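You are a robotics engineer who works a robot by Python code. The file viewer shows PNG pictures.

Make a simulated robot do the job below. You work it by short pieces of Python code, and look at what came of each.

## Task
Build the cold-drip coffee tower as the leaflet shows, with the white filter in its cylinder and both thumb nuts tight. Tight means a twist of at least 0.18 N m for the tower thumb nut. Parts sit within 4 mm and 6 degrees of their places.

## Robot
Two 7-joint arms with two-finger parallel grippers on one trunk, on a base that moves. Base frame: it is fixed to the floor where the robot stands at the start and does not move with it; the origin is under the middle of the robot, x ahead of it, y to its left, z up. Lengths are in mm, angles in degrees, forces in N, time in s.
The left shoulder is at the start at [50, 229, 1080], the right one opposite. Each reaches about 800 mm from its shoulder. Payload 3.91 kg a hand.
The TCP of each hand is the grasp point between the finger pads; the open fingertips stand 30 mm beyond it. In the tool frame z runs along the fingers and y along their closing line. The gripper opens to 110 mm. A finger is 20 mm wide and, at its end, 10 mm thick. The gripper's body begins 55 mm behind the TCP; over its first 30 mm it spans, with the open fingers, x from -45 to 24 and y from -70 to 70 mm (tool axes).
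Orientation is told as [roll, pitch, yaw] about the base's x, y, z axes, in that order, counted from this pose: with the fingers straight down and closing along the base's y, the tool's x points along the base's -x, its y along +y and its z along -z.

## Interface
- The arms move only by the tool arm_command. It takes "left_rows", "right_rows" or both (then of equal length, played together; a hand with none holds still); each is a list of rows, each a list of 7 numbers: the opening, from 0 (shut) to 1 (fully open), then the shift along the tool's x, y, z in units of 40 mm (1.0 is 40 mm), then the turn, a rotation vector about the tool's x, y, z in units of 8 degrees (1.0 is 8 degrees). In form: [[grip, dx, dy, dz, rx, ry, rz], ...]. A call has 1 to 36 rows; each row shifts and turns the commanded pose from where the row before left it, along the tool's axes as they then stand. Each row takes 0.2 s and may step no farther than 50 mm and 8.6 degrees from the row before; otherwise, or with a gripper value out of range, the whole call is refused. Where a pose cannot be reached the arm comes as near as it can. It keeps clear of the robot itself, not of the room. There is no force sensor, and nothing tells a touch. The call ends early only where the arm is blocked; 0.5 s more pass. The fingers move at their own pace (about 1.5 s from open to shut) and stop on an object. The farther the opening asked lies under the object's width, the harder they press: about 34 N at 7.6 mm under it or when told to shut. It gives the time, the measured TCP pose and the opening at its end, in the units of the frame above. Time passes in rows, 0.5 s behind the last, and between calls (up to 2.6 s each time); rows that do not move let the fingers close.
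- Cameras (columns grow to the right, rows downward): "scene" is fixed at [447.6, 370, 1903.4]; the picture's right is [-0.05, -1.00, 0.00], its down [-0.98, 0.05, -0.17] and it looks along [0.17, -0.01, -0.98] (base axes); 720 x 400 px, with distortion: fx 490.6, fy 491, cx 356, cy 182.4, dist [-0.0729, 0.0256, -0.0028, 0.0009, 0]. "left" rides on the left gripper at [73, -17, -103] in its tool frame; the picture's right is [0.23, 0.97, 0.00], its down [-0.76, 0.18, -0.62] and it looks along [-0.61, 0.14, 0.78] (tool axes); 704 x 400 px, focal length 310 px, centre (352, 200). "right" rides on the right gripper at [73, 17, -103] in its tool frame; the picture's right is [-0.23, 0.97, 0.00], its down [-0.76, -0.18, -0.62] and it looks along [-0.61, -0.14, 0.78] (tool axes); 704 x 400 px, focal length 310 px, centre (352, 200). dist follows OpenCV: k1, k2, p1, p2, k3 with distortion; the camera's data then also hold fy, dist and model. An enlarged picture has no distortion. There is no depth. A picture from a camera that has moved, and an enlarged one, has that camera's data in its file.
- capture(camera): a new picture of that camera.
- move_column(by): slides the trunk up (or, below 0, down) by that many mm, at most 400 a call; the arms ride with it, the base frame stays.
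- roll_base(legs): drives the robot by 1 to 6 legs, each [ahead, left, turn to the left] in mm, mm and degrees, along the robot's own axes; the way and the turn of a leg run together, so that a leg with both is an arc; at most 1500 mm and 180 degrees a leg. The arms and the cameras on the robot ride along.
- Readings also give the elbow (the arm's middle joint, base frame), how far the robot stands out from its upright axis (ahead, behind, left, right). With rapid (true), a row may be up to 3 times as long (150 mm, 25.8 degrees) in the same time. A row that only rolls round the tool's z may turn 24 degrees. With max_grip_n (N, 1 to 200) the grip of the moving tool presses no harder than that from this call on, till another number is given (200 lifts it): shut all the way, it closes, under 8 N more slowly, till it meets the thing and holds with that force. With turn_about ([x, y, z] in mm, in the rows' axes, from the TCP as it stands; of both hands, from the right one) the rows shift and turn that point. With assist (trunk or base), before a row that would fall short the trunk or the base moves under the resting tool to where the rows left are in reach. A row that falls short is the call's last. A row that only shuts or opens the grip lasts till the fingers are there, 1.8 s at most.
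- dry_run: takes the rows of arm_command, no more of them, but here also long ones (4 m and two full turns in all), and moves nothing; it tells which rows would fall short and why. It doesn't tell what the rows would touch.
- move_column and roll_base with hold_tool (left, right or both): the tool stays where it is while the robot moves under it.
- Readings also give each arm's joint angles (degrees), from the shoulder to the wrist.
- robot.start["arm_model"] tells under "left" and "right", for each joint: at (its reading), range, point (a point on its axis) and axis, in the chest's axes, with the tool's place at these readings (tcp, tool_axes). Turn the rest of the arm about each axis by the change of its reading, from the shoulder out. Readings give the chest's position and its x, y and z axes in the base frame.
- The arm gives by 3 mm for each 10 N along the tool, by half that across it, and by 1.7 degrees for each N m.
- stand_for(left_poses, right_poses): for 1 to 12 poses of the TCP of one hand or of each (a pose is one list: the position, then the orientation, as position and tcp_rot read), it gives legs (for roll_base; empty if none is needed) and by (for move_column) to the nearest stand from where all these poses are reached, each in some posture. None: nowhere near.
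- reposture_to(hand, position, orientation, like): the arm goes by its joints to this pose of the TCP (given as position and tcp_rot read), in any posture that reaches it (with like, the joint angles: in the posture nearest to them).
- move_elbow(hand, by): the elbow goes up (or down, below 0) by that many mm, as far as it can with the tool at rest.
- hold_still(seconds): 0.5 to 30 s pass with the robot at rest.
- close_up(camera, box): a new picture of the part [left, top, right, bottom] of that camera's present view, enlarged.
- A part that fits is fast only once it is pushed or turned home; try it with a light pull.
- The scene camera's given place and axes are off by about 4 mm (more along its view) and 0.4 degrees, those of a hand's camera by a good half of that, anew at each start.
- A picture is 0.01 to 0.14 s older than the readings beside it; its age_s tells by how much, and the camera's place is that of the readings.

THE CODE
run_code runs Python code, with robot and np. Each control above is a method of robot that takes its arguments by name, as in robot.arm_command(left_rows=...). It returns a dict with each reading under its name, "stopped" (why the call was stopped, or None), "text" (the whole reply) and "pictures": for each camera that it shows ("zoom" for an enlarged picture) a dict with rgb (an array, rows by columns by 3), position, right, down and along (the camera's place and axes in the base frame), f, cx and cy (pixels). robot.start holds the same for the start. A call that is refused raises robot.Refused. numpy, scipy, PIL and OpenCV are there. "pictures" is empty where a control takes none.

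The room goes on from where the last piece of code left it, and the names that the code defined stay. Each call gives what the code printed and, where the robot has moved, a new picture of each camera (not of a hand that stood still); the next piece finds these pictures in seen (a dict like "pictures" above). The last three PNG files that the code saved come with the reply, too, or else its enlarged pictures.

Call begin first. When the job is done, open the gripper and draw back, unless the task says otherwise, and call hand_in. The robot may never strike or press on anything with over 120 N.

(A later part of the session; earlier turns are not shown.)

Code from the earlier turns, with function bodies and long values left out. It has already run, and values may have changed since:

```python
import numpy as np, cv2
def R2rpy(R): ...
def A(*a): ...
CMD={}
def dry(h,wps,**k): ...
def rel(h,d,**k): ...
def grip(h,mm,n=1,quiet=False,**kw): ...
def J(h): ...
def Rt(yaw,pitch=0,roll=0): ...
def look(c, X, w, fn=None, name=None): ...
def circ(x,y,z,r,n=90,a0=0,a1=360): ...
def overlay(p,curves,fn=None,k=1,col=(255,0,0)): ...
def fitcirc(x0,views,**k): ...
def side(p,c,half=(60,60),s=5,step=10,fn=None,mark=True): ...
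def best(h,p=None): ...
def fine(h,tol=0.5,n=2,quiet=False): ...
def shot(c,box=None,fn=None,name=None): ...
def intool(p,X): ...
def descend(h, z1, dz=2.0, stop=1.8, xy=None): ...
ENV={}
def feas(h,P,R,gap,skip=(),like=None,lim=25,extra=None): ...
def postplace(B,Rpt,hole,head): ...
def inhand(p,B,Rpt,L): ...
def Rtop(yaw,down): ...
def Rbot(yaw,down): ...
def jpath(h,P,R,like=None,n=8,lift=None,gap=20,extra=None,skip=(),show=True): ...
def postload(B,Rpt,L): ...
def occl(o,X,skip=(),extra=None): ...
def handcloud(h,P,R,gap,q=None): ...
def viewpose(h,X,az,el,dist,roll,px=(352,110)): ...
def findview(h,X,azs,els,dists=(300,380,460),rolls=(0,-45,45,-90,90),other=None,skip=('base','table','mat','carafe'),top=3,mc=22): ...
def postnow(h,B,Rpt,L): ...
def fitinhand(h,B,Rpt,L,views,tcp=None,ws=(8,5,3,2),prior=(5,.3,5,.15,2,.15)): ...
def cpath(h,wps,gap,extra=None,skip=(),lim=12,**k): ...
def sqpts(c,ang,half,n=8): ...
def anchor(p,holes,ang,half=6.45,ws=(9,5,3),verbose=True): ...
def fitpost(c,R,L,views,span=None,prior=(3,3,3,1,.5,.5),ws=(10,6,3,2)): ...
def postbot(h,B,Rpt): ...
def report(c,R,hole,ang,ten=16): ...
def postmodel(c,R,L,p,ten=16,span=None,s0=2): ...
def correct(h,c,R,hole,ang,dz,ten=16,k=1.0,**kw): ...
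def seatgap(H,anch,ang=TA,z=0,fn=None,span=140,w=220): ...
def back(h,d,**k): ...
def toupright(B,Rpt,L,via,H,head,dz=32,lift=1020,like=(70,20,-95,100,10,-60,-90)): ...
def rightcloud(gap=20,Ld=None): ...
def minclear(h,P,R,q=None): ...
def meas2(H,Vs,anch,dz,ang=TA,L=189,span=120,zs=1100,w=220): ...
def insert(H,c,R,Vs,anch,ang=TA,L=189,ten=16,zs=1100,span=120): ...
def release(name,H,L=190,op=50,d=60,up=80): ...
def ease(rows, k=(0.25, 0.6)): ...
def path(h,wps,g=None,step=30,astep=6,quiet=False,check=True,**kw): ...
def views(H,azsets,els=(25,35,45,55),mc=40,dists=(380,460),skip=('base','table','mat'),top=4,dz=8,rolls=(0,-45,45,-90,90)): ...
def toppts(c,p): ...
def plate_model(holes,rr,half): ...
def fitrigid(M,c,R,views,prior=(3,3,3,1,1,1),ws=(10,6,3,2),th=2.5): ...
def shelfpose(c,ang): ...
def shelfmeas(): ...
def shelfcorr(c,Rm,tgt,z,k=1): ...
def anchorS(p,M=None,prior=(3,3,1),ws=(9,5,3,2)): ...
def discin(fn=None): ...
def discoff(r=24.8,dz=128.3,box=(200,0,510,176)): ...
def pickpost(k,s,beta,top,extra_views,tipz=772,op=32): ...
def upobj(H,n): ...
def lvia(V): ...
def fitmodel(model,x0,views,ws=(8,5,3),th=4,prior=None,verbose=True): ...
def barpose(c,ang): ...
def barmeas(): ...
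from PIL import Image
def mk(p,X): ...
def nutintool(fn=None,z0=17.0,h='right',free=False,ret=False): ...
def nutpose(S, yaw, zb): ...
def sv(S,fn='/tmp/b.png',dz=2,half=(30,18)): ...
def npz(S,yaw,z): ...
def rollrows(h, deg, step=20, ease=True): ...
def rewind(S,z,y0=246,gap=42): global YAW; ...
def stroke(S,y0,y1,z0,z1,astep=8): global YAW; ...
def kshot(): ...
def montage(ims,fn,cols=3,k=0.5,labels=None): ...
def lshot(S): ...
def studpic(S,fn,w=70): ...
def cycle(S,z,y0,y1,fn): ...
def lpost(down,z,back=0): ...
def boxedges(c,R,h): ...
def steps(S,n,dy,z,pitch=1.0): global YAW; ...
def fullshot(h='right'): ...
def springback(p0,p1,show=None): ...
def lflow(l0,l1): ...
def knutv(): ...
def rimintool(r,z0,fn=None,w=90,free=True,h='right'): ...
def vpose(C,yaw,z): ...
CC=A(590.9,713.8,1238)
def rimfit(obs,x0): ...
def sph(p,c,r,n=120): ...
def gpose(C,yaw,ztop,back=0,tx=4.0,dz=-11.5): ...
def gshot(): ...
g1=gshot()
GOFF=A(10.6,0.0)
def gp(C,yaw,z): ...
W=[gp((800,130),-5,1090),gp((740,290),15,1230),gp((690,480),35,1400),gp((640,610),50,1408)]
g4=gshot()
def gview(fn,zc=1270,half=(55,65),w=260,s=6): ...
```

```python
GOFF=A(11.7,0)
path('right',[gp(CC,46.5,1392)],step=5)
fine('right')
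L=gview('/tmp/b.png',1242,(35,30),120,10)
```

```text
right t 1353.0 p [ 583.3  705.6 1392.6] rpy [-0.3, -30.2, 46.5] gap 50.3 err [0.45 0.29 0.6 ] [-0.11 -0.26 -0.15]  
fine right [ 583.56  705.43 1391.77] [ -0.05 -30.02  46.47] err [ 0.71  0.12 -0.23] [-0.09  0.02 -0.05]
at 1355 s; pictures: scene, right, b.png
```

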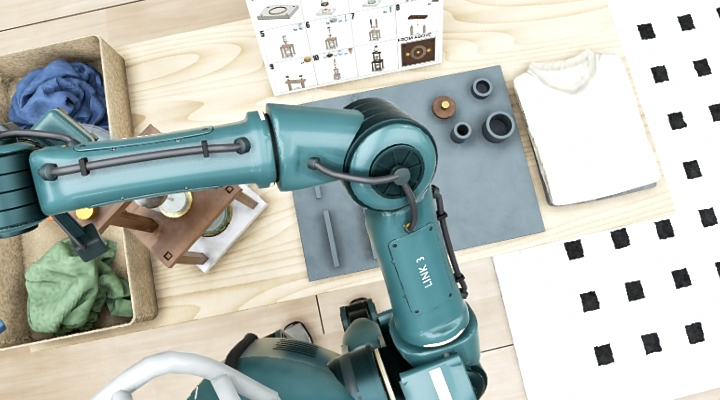

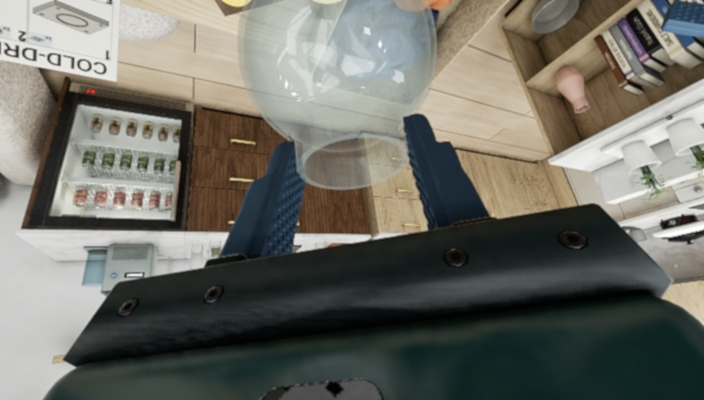

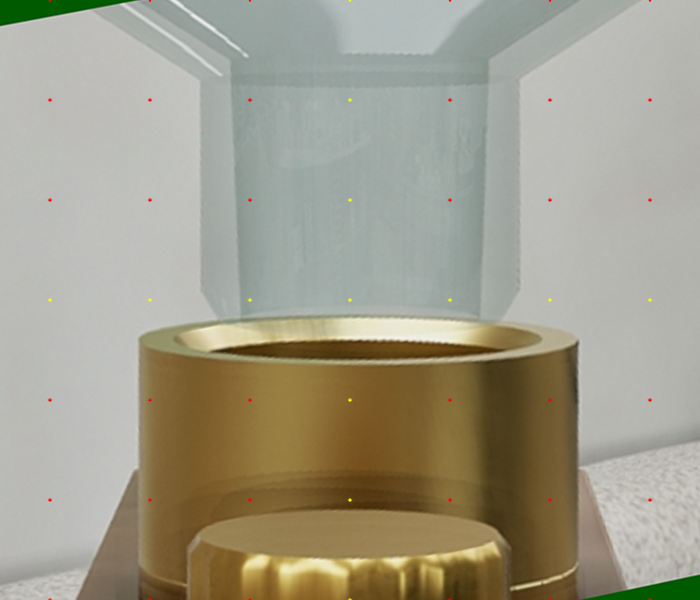

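```python
lag=descend('right',1378,dz=2,stop=2.3)
print(lag,CMD['right'][0])
L=gview('/tmp/b.png',1242,(35,30),120,10)
g4=gshot(); Image.fromarray(np.vstack([g1,g4])).save('/tmp/a.png')
```

```text
z 1390.0 err [ 0.21  0.06 -0.5 ] fk [-0.07 -0.42 -0.33] [-0.01  0.1  -0.12] 50.3 
z 1388.0 err [ 1.01 -0.78 -0.8 ] fk [-0.09  0.11 -0.68] [-0.01  0.1  -0.06] 50.3 
z 1386.0 err [-0.19  0.31 -1.37] fk [-0.2  -0.43 -1.33] [-0.11  0.11 -0.09] 50.3 
z 1384.0 err [ 0.6  -0.66 -0.46] fk [-0.28  0.04 -0.84] [ 0.01  0.03 -0.04] 50.3 
z 1382.0 err [ 0.06  0.1  -0.53] fk [-0.41 -0.34 -0.65] [ 0.01 -0.01 -0.09] 50.3 
z 1380.0 err [-0.79  0.01  0.3 ] fk [-0.91 -0.23 -0.6 ] [-0.05 -0.1   0.  ] 50.3 
z 1378.0 err [-0.29 -0.58 -0.74] fk [-0.37 -0.77  0.07] [ 0.03  0.06 -0.14] 50.3 
-0.7392356348980229 [ 582.85  705.31 1378.  ]
at 1359 s; pictures: scene, right, b.png, a.png
```

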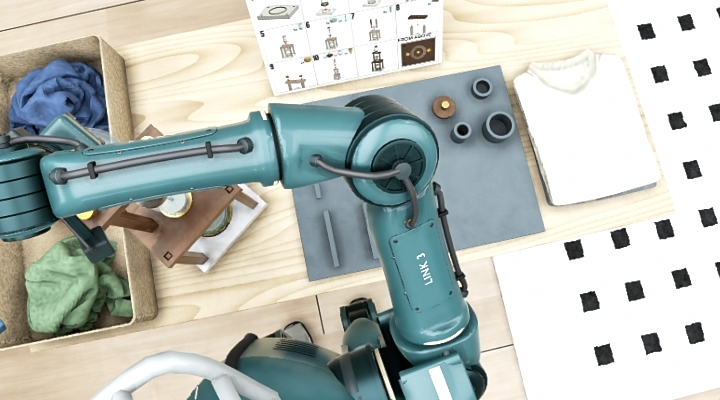

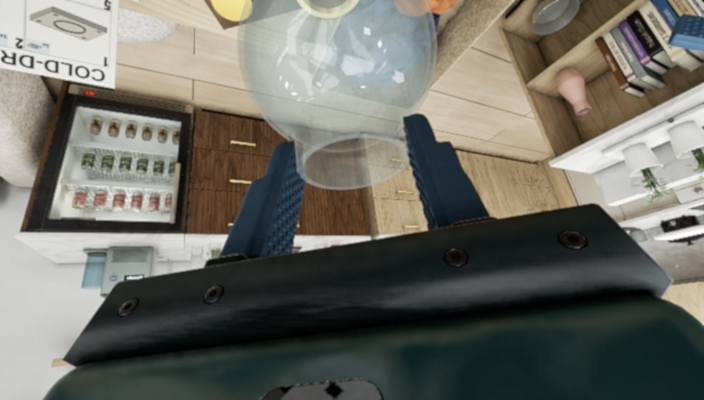

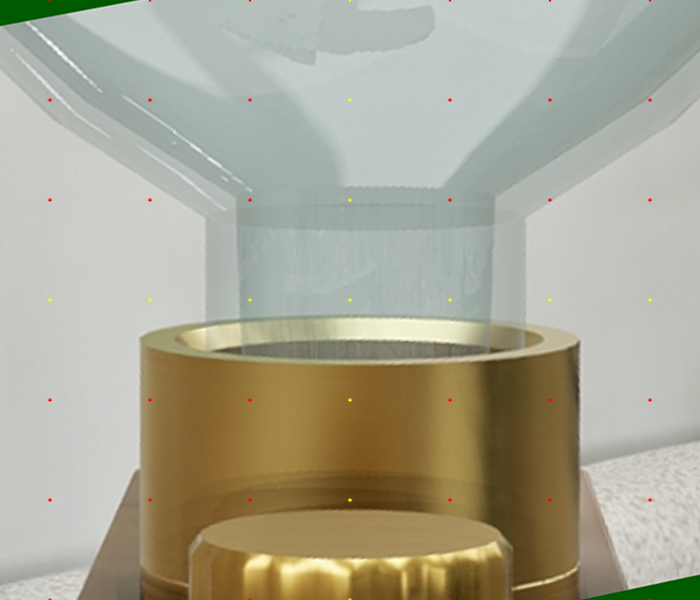

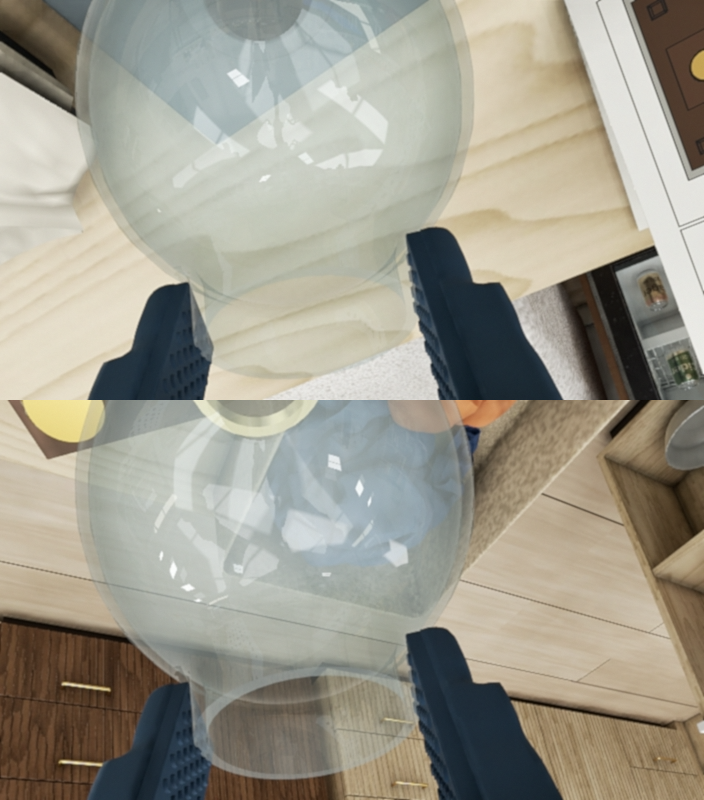

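```python
rel('right',(0.2,0.2,0),quiet=True)
lag=descend('right',1370,dz=2,stop=2.3)
if lag<2.3: lag=descend('right',1362.5,dz=1,stop=2.8)
print(lag,CMD['right'][0])
L=gview('/tmp/b.png',1242,(35,30),120,10)
g4=gshot(); Image.fromarray(np.vstack([g1,g4])).save('/tmp/a.png')
```

```text
z 1376.0 err [-0.27 -0.53 -1.14] fk [-0.48 -0.43 -0.94] [-0.03  0.02 -0.09] 50.3 
z 1374.0 err [-1.   -1.17 -0.72] fk [-0.88 -1.03 -0.79] [ 0.13  0.02 -0.04] 50.3 
z 1372.0 err [-0.06 -1.38  0.08] fk [-0.44 -1.18 -0.16] [ 0.03  0.04 -0.1 ] 50.3 
z 1370.0 err [ 0.02 -0.22 -0.05] fk [-0.12 -0.66 -0.19] [ 0.01  0.05 -0.08] 50.3 
z 1369.0 err [-0.91 -0.58 -0.96] fk [-1.22 -0.35 -0.56] [-0.05  0.01 -0.13] 50.3 
z 1368.0 err [-0.28 -0.9  -0.85] fk [-0.34 -1.05 -0.61] [-0.01  0.03  0.01] 50.3 
z 1367.0 err [-0.52 -1.13  0.07] fk [-0.71 -1.19  0.41] [ 0.04 -0.02  0.01] 50.3 
z 1366.0 err [-0.9  -1.57  0.91] fk [-0.88 -1.54  1.35] [ 0.21 -0.04 -0.17] 50.3 
z 1365.0 err [-0.15 -0.71  2.82] fk [-0.66 -1.02  2.12] [ 0.25 -0.02 -0.13] 50.3 
2.821897818163052 [ 583.05  705.51 1365.  ]
at 1364 s; pictures: scene, right, b.png, a.png
```

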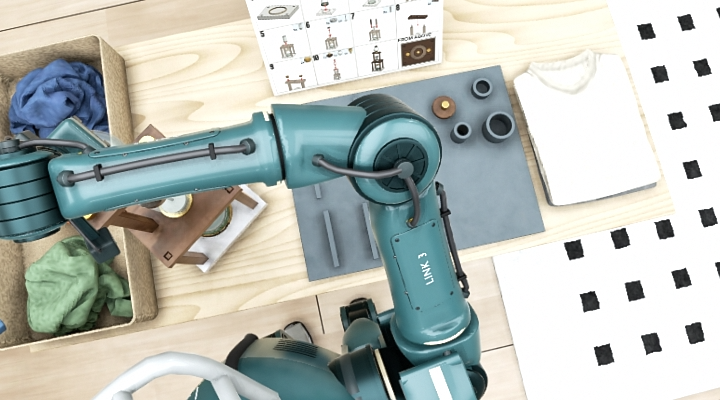

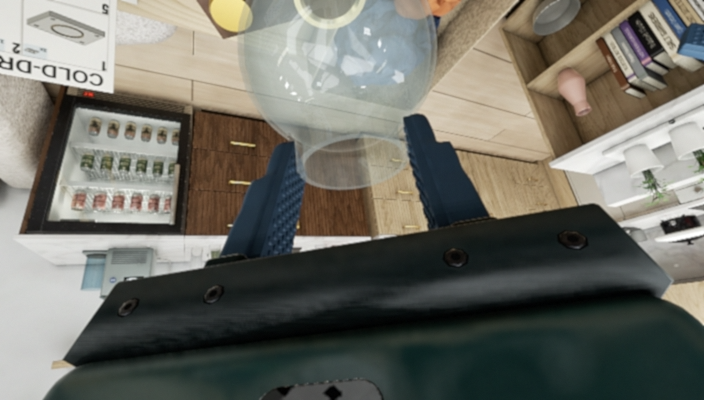

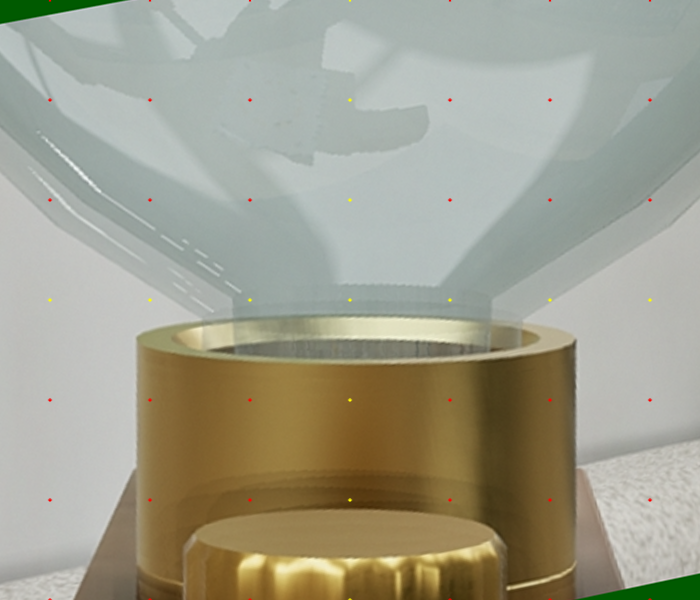

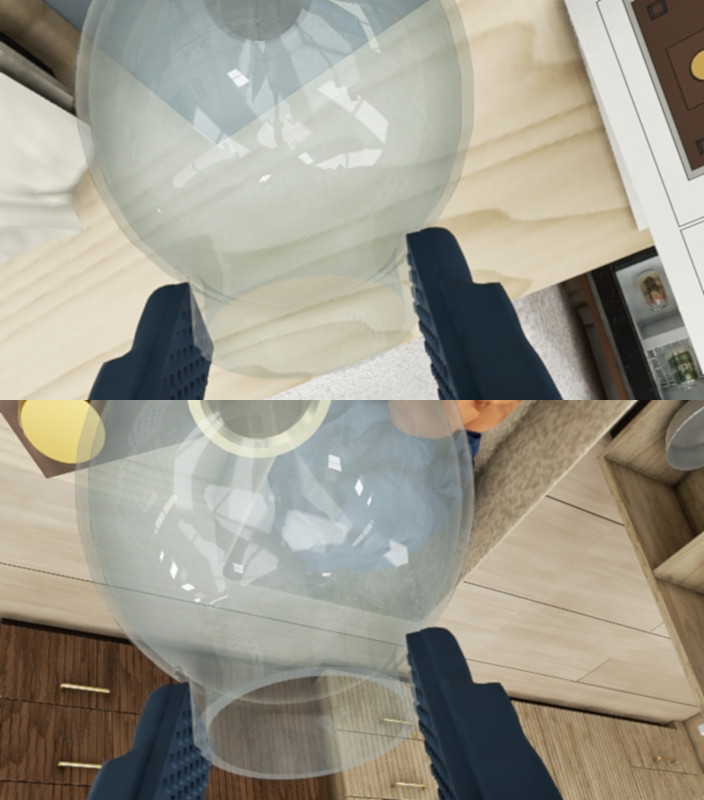

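```python
rel('right',(0,0,2.0),quiet=True)
grip('right',56); 
g4=gshot()
grip('right',80)
robot.hold_still(seconds=1)
g5=gshot(); Image.fromarray(np.vstack([g4,g5])).save('/tmp/a.png')
P,R=CMD['right'][:2]
path('right',[(P-R[:,2]*35,R)],step=8)
fine('right')
NK=A(CC[0],CC[1],1354.3)
GT1=look('right',NK,110)
overlay(GT1,[circ(*NK,25.8),circ(*NK,22.8)],fn='/tmp/b.png')
L=gview('/tmp/c.png',1280,(60,75),300)
```

```text
right t 1364.7 p [ 581.4  705.6 1366.1] rpy [0.0, -30.1, 46.5] gap 56.3 err [-1.65  0.09 -0.9 ] [-0.  0.  0.]  
right t 1365.5 p [ 581.4  705.5 1366.2] rpy [0.1, -30.1, 46.4] gap 80.3 err [-1.65 -0.01 -0.8 ] [ 0.06  0.06 -0.05]  
right t 1368.0 p [ 569.3  692.5 1395.9] rpy [0.0, -30.1, 46.5] gap 80.3 err [-1.66 -0.28 -1.38] [-0.  0.  0.]  
fine right [ 572.59  694.16 1397.59] [  0.03 -30.15  46.38] err [1.63 1.38 0.31] [ 0.05 -0.02 -0.11]
at 1369 s; pictures: scene, right, a.png, b.png, c.png
```

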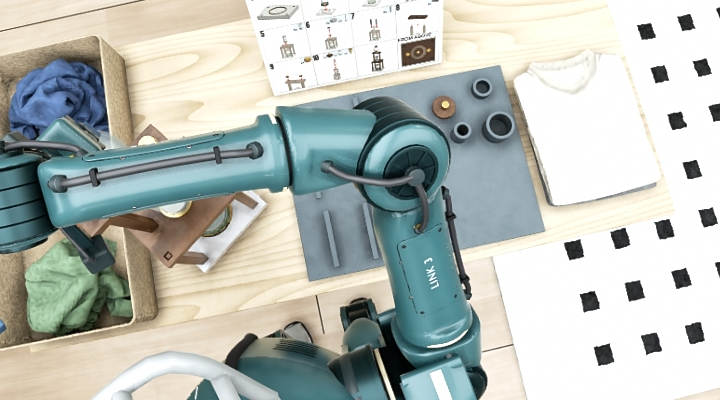

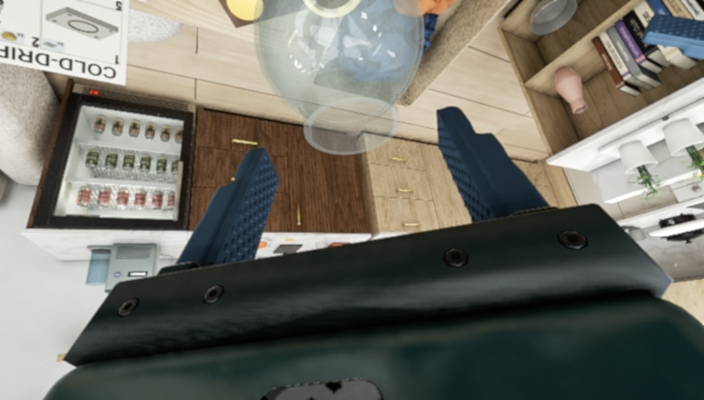

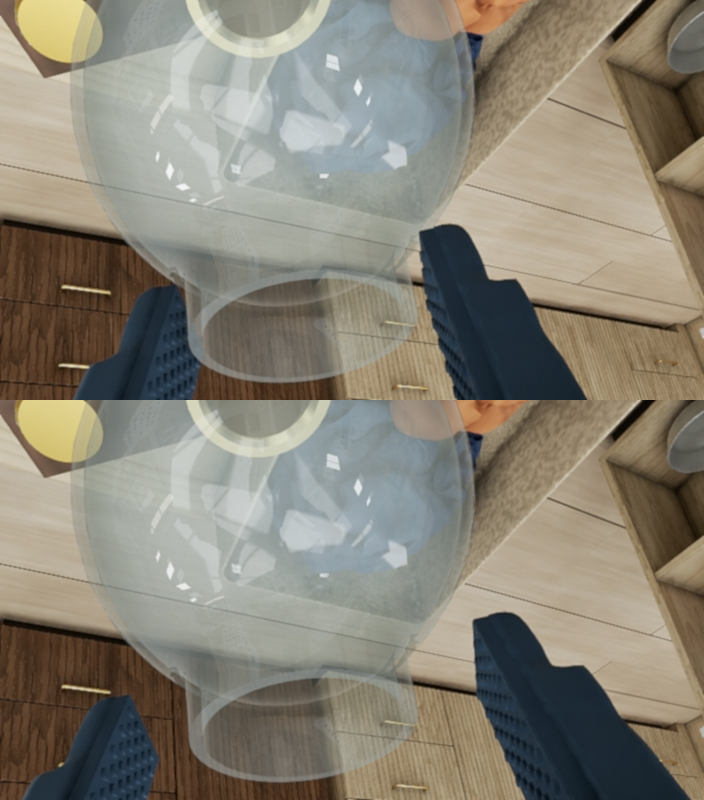

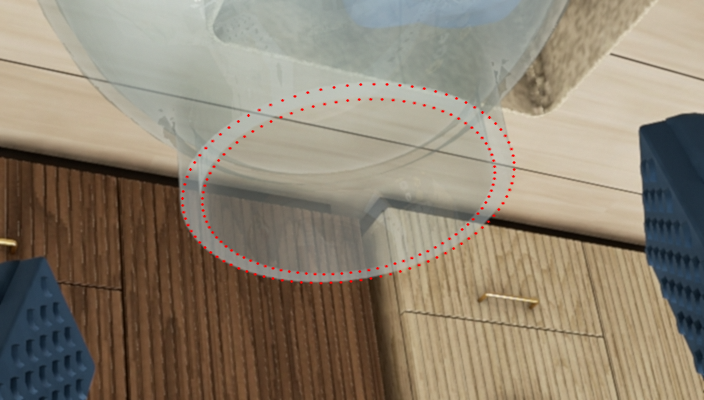

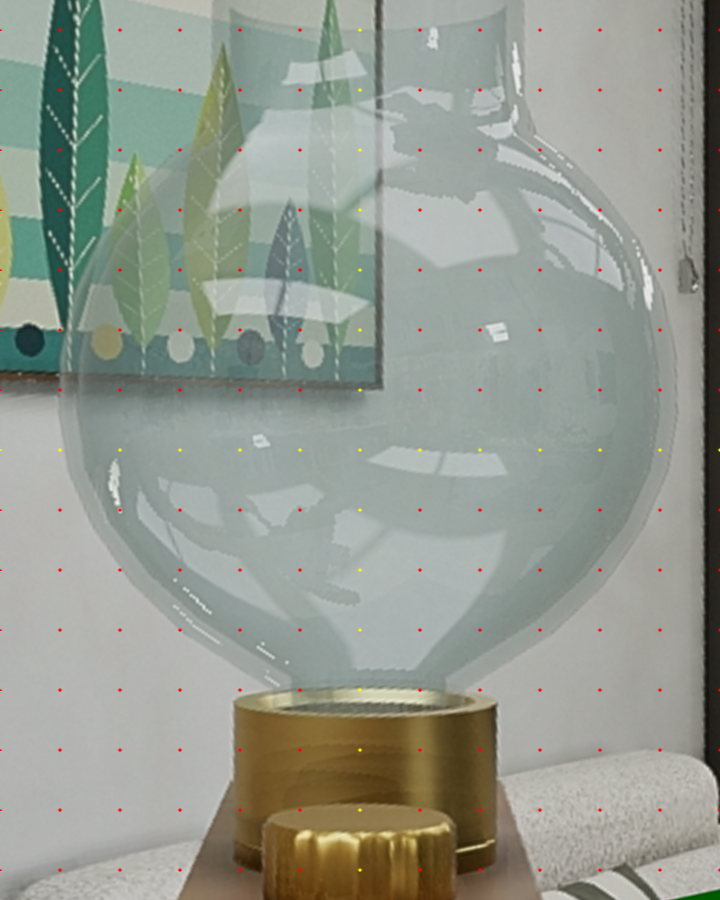

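```python
ENV['globeT']=('cyl',CC[0],CC[1],1245,1330,52); ENV['neckT']=('cyl',CC[0],CC[1],1238,1355,26)
for tilt in (15,20):
    for z in (1395,1420): feas('right',A(CC[0]-7,CC[1]-7,z),Rt(46.5,-tilt,0),20,like=A(127,5,-88,76,107,-85,40),skip=('neckT',))
cpath('left',[(A(418,903,1375),Rt(-43.47,-54.4,0))],110)
J('left')
cpath('right',[(A(590,640,1420),Rt(46.5,-30,0)),(A(690,470,1380),Rt(35,-30,0)),(A(730,280,1120),Rt(15,-25,0)),(A(780,165,900),Rt(-5,-22,0))],80)
LD1=look('right',A(820.3,153.4,790),90,fn='/tmp/a.png')
L=gview('/tmp/c.png',1345,(45,35),160,8)
```

```text
right [ 583.9  706.8 1395. ] q [130.  -5. -86.  60. 115. -98.  41.] e 0.0 []
right [ 583.9  706.8 1420. ] q [ 132.   -7.  -85.   54.  116. -101.   38.] e 0.0 []
right [ 583.9  706.8 1395. ] q [130.  -2. -86.  66. 113. -93.  44.] e 0.0 []
right [ 583.9  706.8 1420. ] q [132.  -3. -85.  61. 114. -96.  41.] e 0.0 []
clear []
left t 1371.0 p [ 418.3  902.  1376.7] rpy [0.7, -54.6, -43.8] gap 109.9 err [ 0.3 -1.   1.7] [ 0.16 -0.43  0.24]  
left [84.7, 95.3, -41.5, 110.0, 139.3, -83.3, -29.5] elbow [75.7, 1004.2, 1288.6] chest [205.7, 480.7, 1272.9]
clear [(23.2, 'neckT', 'finger')]
right t 1377.9 p [781.6 166.8 901.5] rpy [0.1, -22.0, -4.9] gap 80.3 err [1.6 1.8 1.5] [ 0.09 -0.01  0.14]
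at 1378 s; pictures: scene, right, left, a.png, c.png
```

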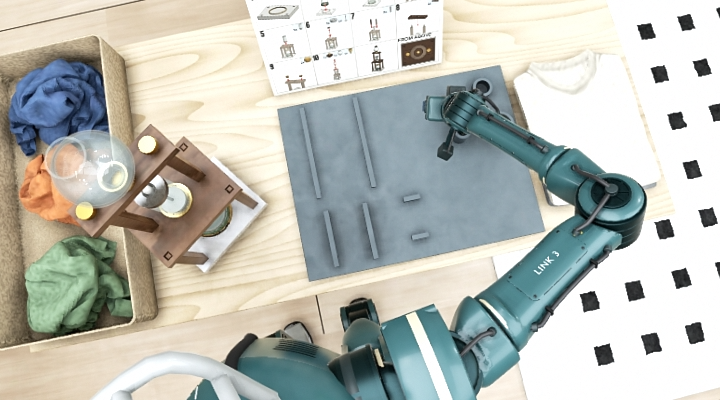

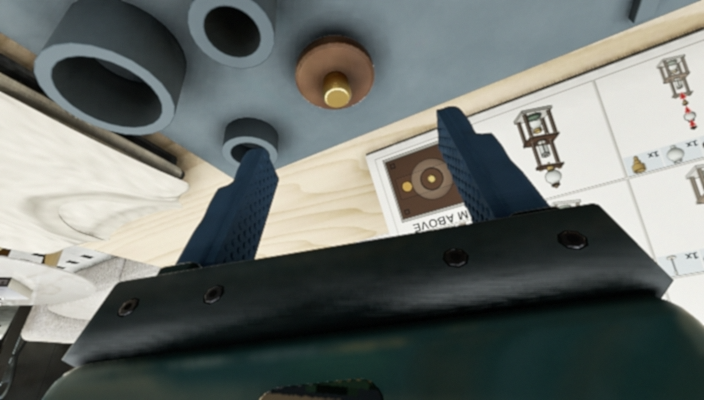

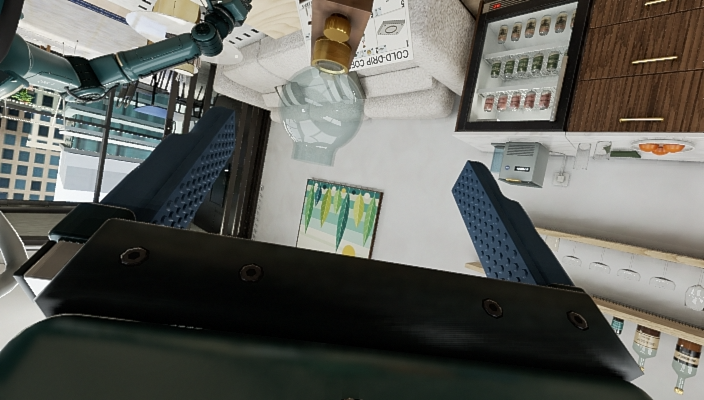

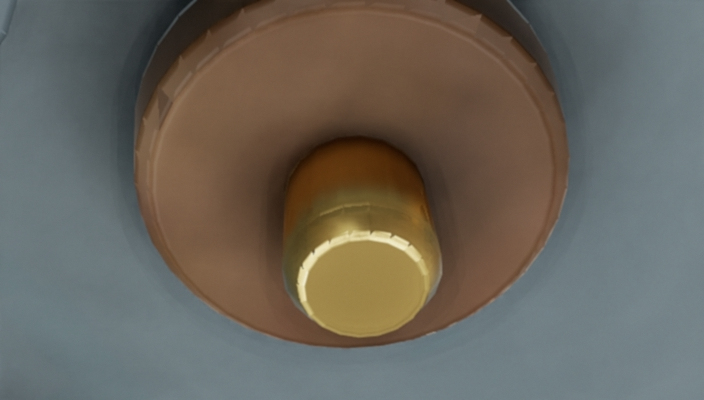

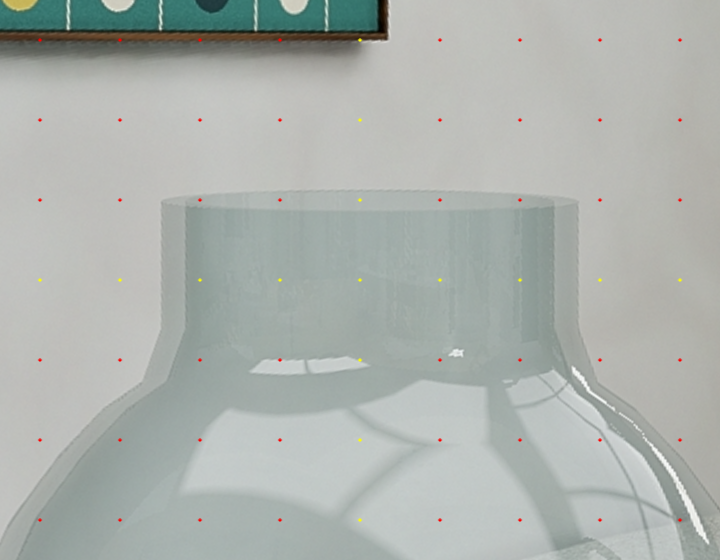

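```python
grip('right',60)
cpath('right',[(A(765,200,860),Rt(-35,-35,0)),(A(760,205,825),Rt(-40,-44,0))],60,lim=10)
LD2=look('right',A(820.3,153.4,788),90)
side(LD2,A(820.3,153.4,788),half=(38,25),s=10,step=5,fn='/tmp/a.png')
k=fitcirc([820.3,153.4,805,7.3],[LD1,LD2]); print(k)
overlay(LD2,[circ(*k),circ(k[0],k[1],k[2]-16,9),circ(k[0],k[1],k[2]-16,27),circ(k[0],k[1],k[2]-24,28),circ(k[0],k[1],k[2]-36,22)],fn='/tmp/b.png')
overlay(LD1,[circ(*k),circ(k[0],k[1],k[2]-16,9),circ(k[0],k[1],k[2]-16,27),circ(k[0],k[1],k[2]-24,28)],fn='/tmp/c.png')
```

```text
right t 1378.6 p [781.5 166.8 901.5] rpy [0.1, -22.0, -4.9] gap 60.3 err [1.5 1.8 1.5] [ 0.09 -0.01  0.14]  
clear [(15.5, 'valve', 'finger'), (27.8, 'mat', 'finger'), (30.0, 'railR', 'cam')]
right t 1381.1 p [763.  204.9 825.8] rpy [-0.2, -43.8, -39.7] gap 60.3 err [ 3.  -0.1  0.8] [0.02 0.25 0.16]  
[820.94 153.53 805.61   7.72] n [87, 79] med 0.57 inl 0.7
[820.94 153.53 805.61   7.72]
at 1381 s; pictures: scene, right, a.png, b.png, c.png
```

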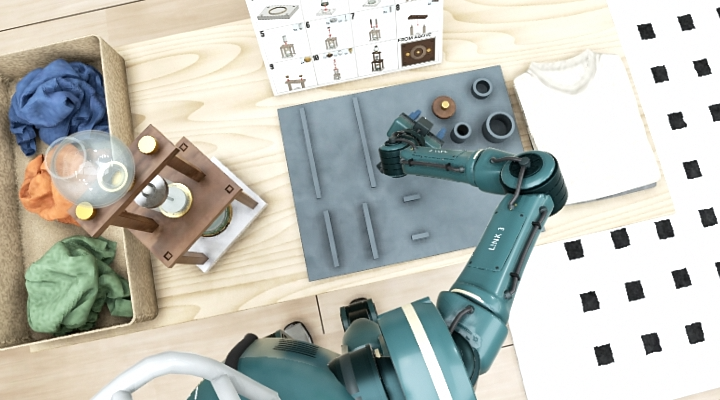

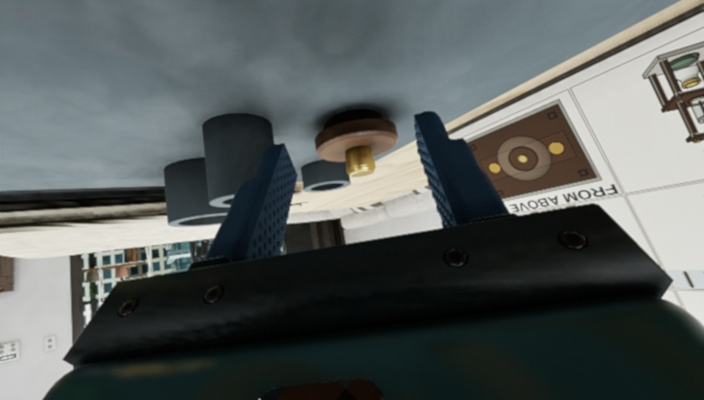

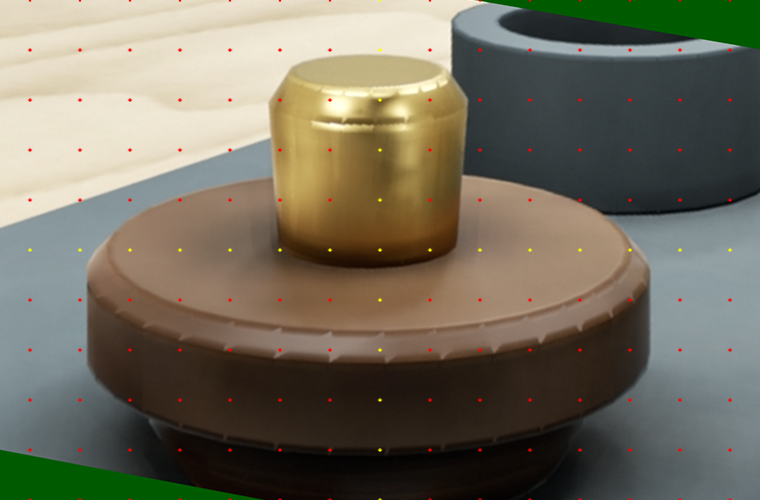

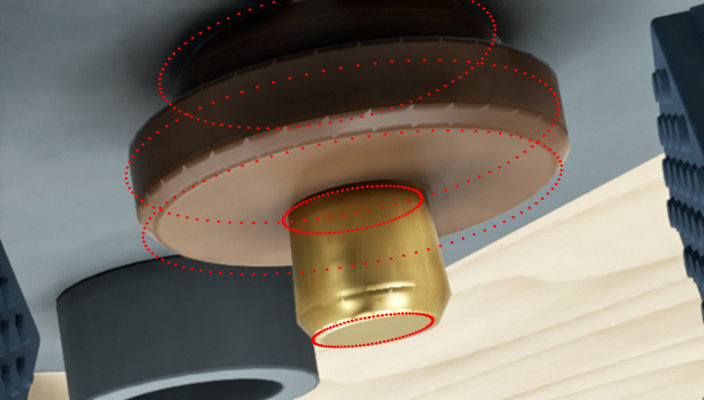

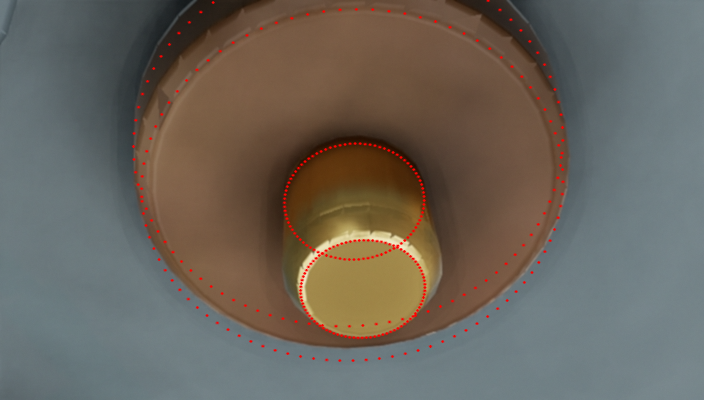

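```python
LC=A(820.8,153.7,805.7)
LY=-10
def lpose(C,yaw,ztop,back=0,tx=3.5,dz=-11.3):
    R=Rt(yaw,-20,0); hd=A(np.cos(np.radians(yaw)),np.sin(np.radians(yaw)),0)
    tip=A(C[0],C[1],ztop+dz)+hd*tx
    return tip-R[:,2]*(29.5+back),R
cpath('right',[(A(775,185,865),Rt(-25,-30,0)),lpose(LC,LY,LC[2],25)],60,skip=('lid','lid1'),lim=10,step=15)
grip('right',40)
fine('right')
LD3=look('right',LC-A(0,0,8),80)
d=fitcirc([LC[0],LC[1],788.8,26.0],[LD3],prior=(3,3,0.3,1)); print(d)
k=fitcirc([*LC,7.7],[LD3],prior=(3,3,0.3,1)); print(k)
overlay(LD3,[circ(*k),circ(*d)],fn='/tmp/a.png')
```

```text
clear [(13.5, 'valve', 'finger')]
right t 1383.5 p [808.3 158.1 847.2] rpy [0.1, -20.3, -9.8] gap 60.3 err [2.41 1.77 1.59] [ 0.04 -0.31  0.23]  
right t 1384.2 p [808.3 158.1 847.2] rpy [0.1, -20.3, -9.8] gap 40.3 err [2.41 1.77 1.59] [ 0.04 -0.31  0.23]  
fine right [804.5  154.52 845.11] [ -0.   -19.78 -10.1 ] err [-1.39 -1.81 -0.5 ] [ 0.03  0.21 -0.11]
[820.25 153.18 788.8   26.05] n [46] med 0.64 inl 0.57
[820.25 153.18 788.8   26.05]
[819.91 152.98 805.69   7.73] n [88] med 0.58 inl 0.7
[819.91 152.98 805.69   7.73]
at 1386 s; pictures: scene, right, a.png
```

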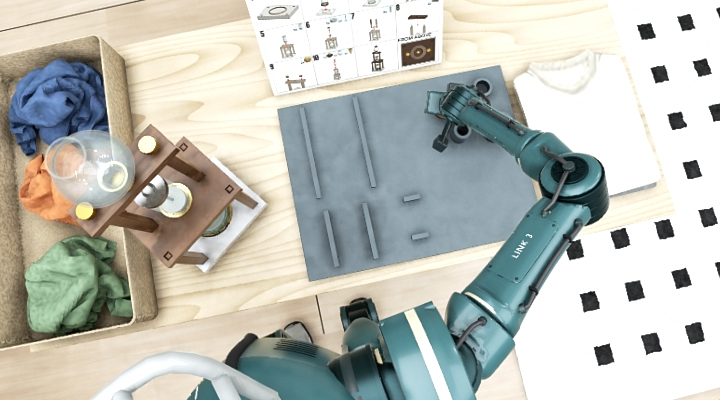

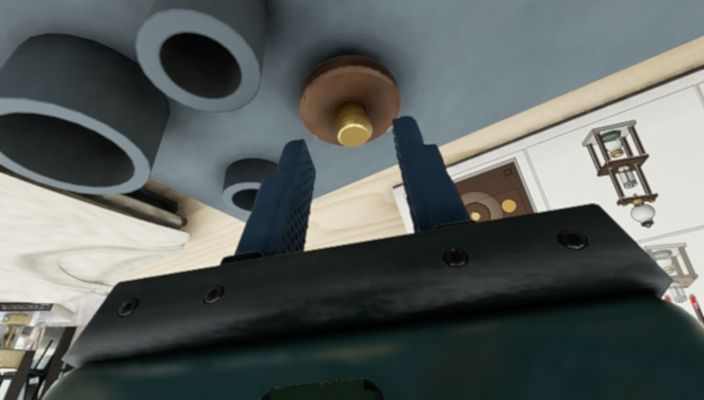

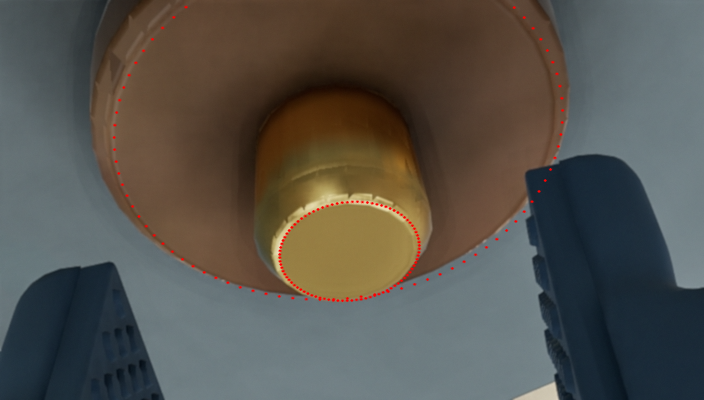

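```python
LC=A(820.3,153.1,805.7)
path('right',[lpose(LC,LY,LC[2],0)],step=6)
fine('right')
LD4=look('right',LC-A(0,0,8),80)
overlay(LD4,[circ(*LC,7.9),circ(LC[0],LC[1],788.8,26),circ(LC[0],LC[1],802.8,9.9,n=40)],fn='/tmp/a.png')
print(intool(LD4,LC))
```

```text
right t 1387.4 p [814.4 153.7 820.4] rpy [0.0, -19.9, -10.0] gap 40.3 err [ 0.59 -0.54 -1.72] [0.02 0.1  0.  ]  
fine right [813.85 153.31 822.46] [  0.04 -19.86 -10.09] err [ 0.04 -0.93  0.33] [ 0.06  0.13 -0.07]
[-0.31  0.91 17.93]
at 1389 s; pictures: scene, right, a.png
```

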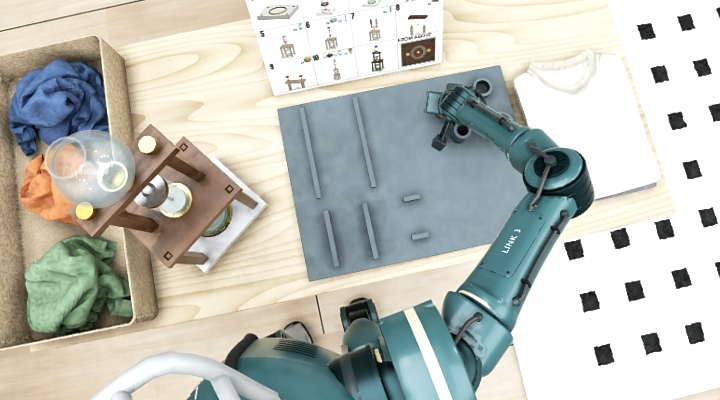

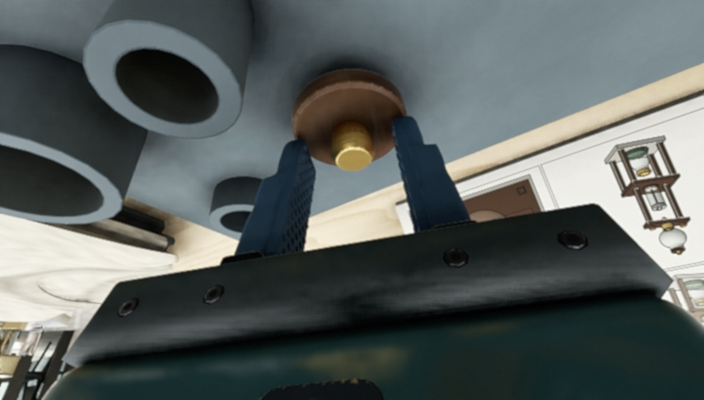

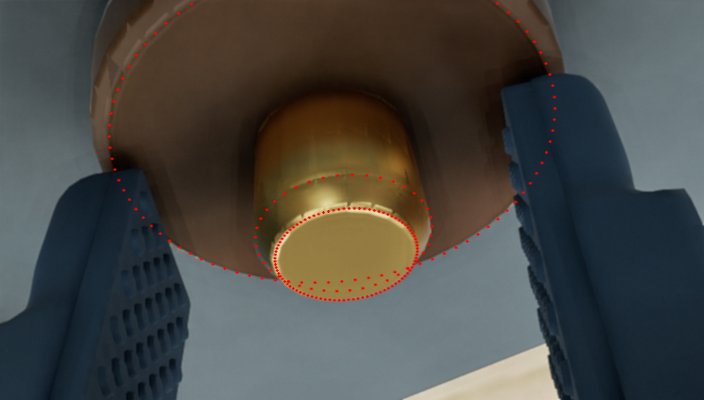

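```python
def lidshot():
    return robot.close_up(camera='right',box=[240,55,464,182.3])['pictures']['zoom']['rgb']
rel('right',(0.1,0.5,0),quiet=True)
grip('right',25); grip('right',0,n=4,max_grip_n=200)
i0=lidshot(); LPICK=best('right'); print(LPICK[0],R2rpy(LPICK[1]))
rel('right',(0,0,12),step=4); robot.hold_still(seconds=3)
i1=lidshot()
rel('right',(0,0,25),step=8); robot.hold_still(seconds=1)
i2=lidshot()
Image.fromarray(np.vstack([i0,i1,i2])).save('/tmp/a.png')
```

```text
right t 1389.7 p [813.8 152.2 822.1] rpy [-0.3, -20.3, -9.9] gap 25.4 err [-0.11 -2.54 -0.02] [-0.33 -0.25 -0.  ]  
right t 1390.9 p [813.8 152.2 822.1] rpy [-0.3, -20.3, -9.9] gap 18.2 err [-0.11 -2.54 -0.02] [-0.33 -0.25 -0.  ]  
[813.65 153.24 822.53] [ -0.36 -20.25  -9.84]
right t 1391.9 p [814.3 152.7 834.9] rpy [-0.3, -20.1, -9.9] gap 18.2 err [ 0.39 -2.04  0.78] [-0.29 -0.05 -0.  ]  
right t 1396.0 p [812.5 153.6 858.1] rpy [-0.3, -20.3, -9.8] gap 18.2 err [-1.41 -1.14 -1.02] [-0.33 -0.25  0.1 ]
at 1397 s; pictures: scene, right, a.png
```

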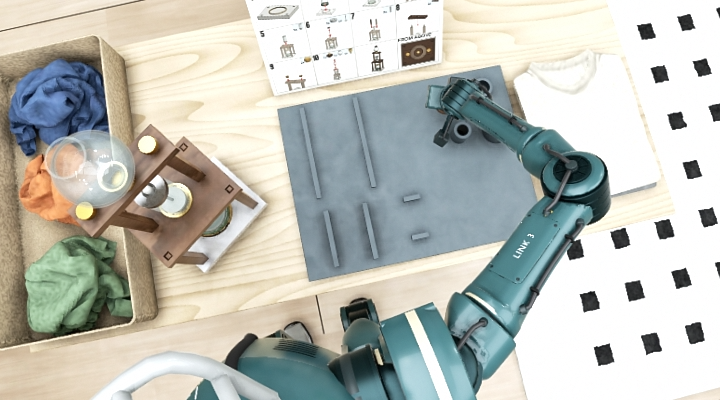

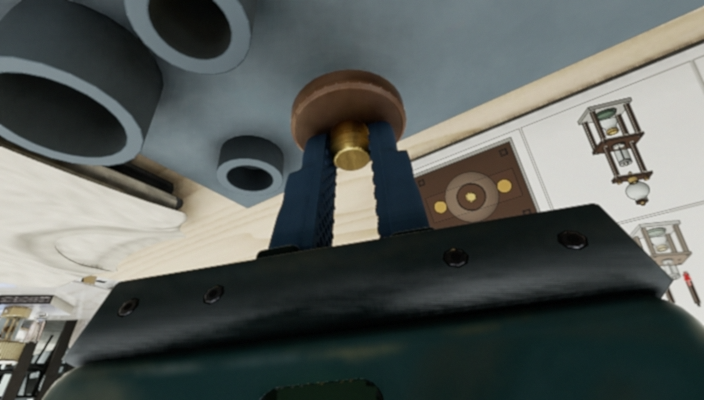

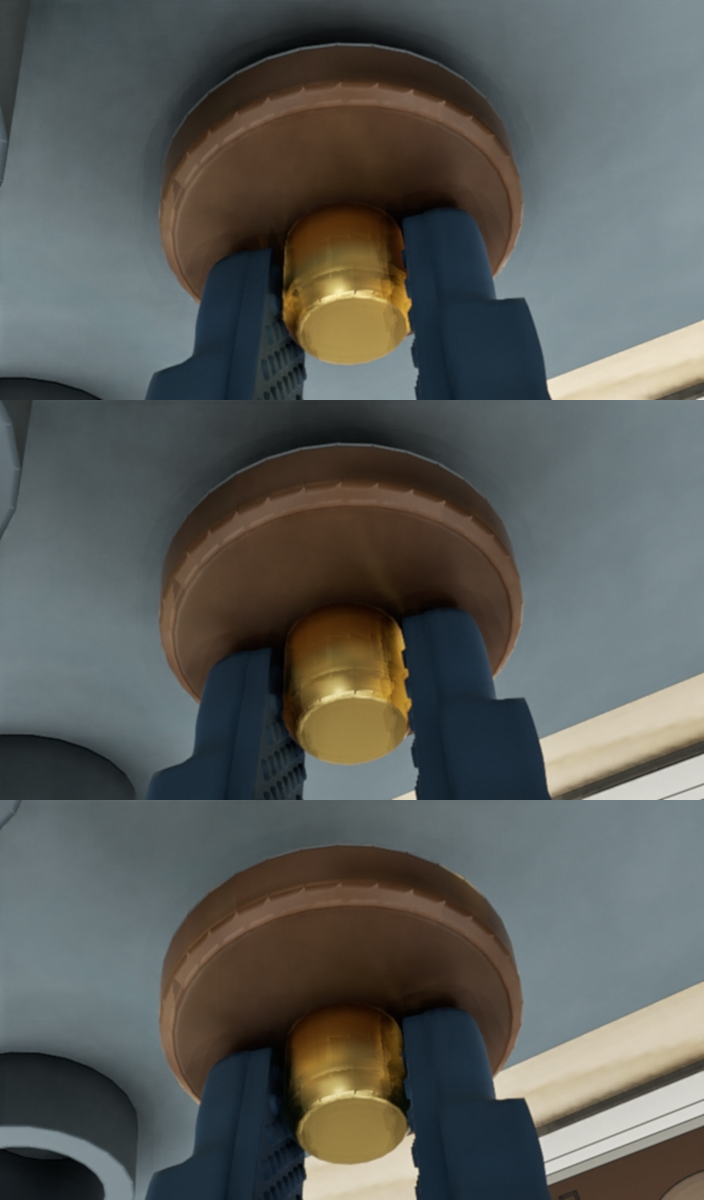

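```python
ENV.pop('lid',None); ENV.pop('lid1',None)
LOFF=A(6.6,0)
def lp(C,yaw,z):
    R=Rt(yaw,-20.2,0); hd=A(np.cos(np.radians(yaw)),np.sin(np.radians(yaw)),0); lf=A(-hd[1],hd[0],0)
    return A(C[0],C[1],z)-hd*LOFF[0]-lf*LOFF[1],R
NK=A(590.6,713.5,1354.5)
W=[lp((810,165),-8,930),lp((740,290),15,1180),lp((690,480),35,1420),lp((630,620),46.5,1432)]
cpath('right',W,20,step=16)
i3=lidshot(); Image.fromarray(np.vstack([i0,i3])).save('/tmp/a.png')
J('right')
```

```text
clear []
right t 1409.0 p [ 622.7  615.8 1428.9] rpy [-0.1, -20.1, 46.5] gap 18.1 err [-2.76  0.59 -3.1 ] [-0.14  0.   -0.03]  
right [131.5, 12.7, -84.2, 73.4, 113.8, -98.0, 38.3] elbow [552.1, 299.1, 1479.0] chest [205.4, 481.2, 1274.1]
at 1409 s; pictures: scene, right, a.png
```

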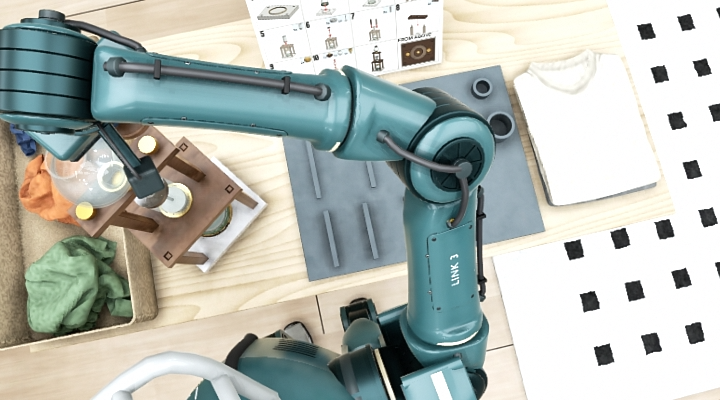

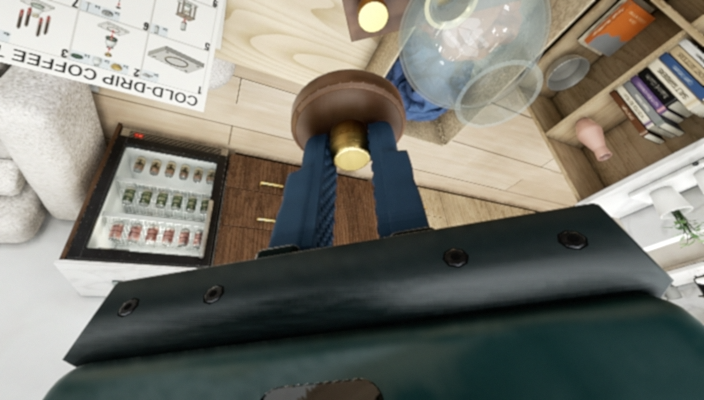

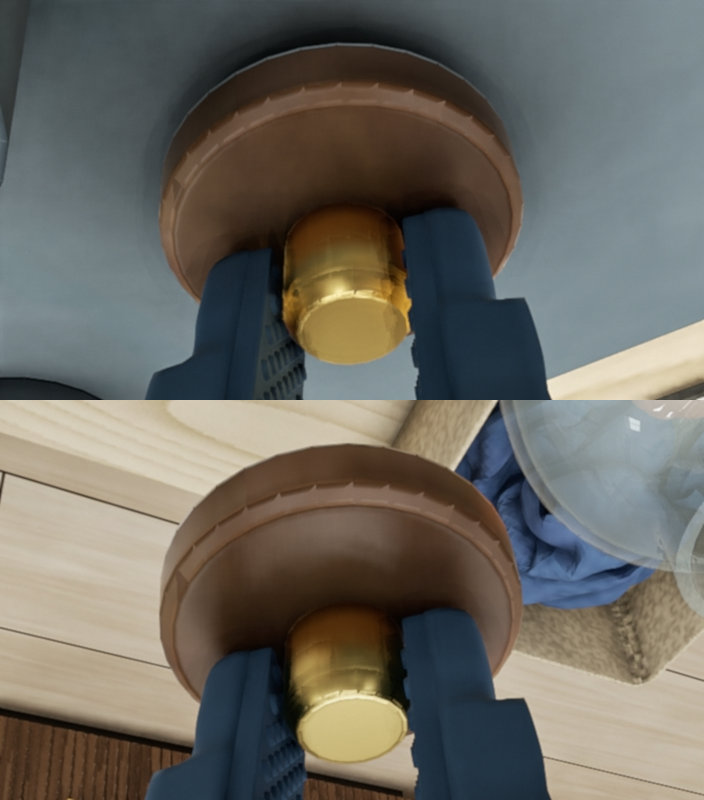

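```python
cpath('right',[lp(NK,46.5,1430)],20,step=12)
fine('right')
L=gview('/tmp/c.png',1372,(45,40),200,8)
p=look('right',NK,130)
overlay(p,[circ(*NK,26),circ(*NK,23)],fn='/tmp/a.png')
```

```text
clear []
right t 1411.4 p [ 584.6  710.5 1428.1] rpy [-0.1, -20.2, 46.5] gap 18.1 err [-1.46  1.79 -1.9 ] [-0.06 -0.07 -0.03]  
fine right [ 586.25  708.55 1429.64] [ -0.09 -20.11  46.4 ] err [ 0.2  -0.16 -0.36] [-0.13  0.   -0.13]
at 1413 s; pictures: scene, right, c.png, a.png
```

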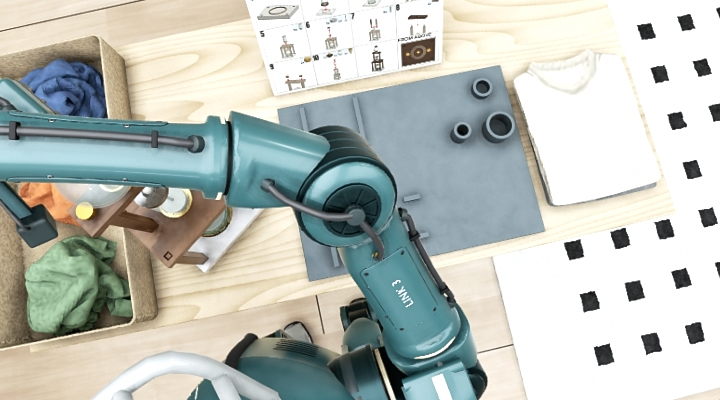

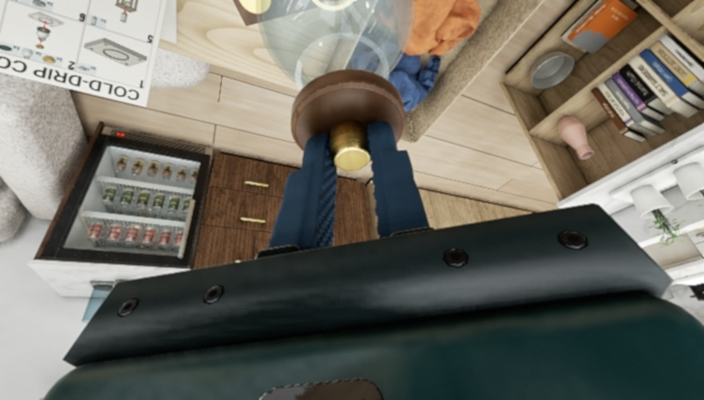

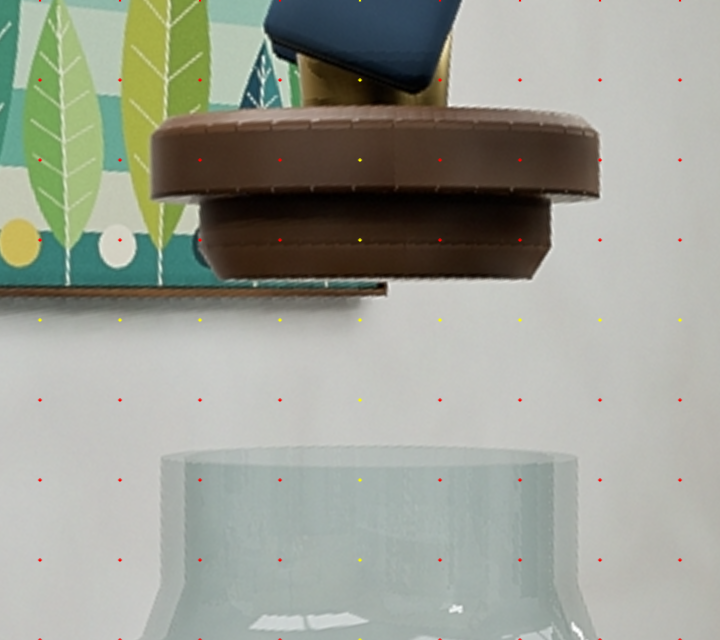

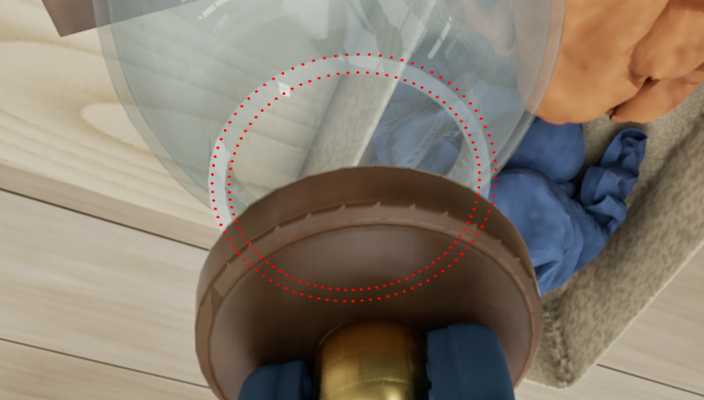

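```python
NK=NK+A(0.688,0.725,0)*0.7+A(0.725,-0.688,0)*0.6
path('right',[lp(NK,46.5,1410)],step=6)
fine('right')
L=gview('/tmp/c.png',1362,(45,35),200,8)
```

```text
right t 1414.1 p [ 584.7  708.4 1408.1] rpy [-0.2, -20.2, 46.5] gap 18.1 err [-2.27 -0.41 -1.9 ] [-0.13 -0.14 -0.07]  
fine right [ 587.19  708.46 1410.31] [ -0.1  -20.15  46.49] err [ 0.21 -0.35  0.31] [-0.1  -0.03 -0.04]
at 1415 s; pictures: scene, right, c.png
```

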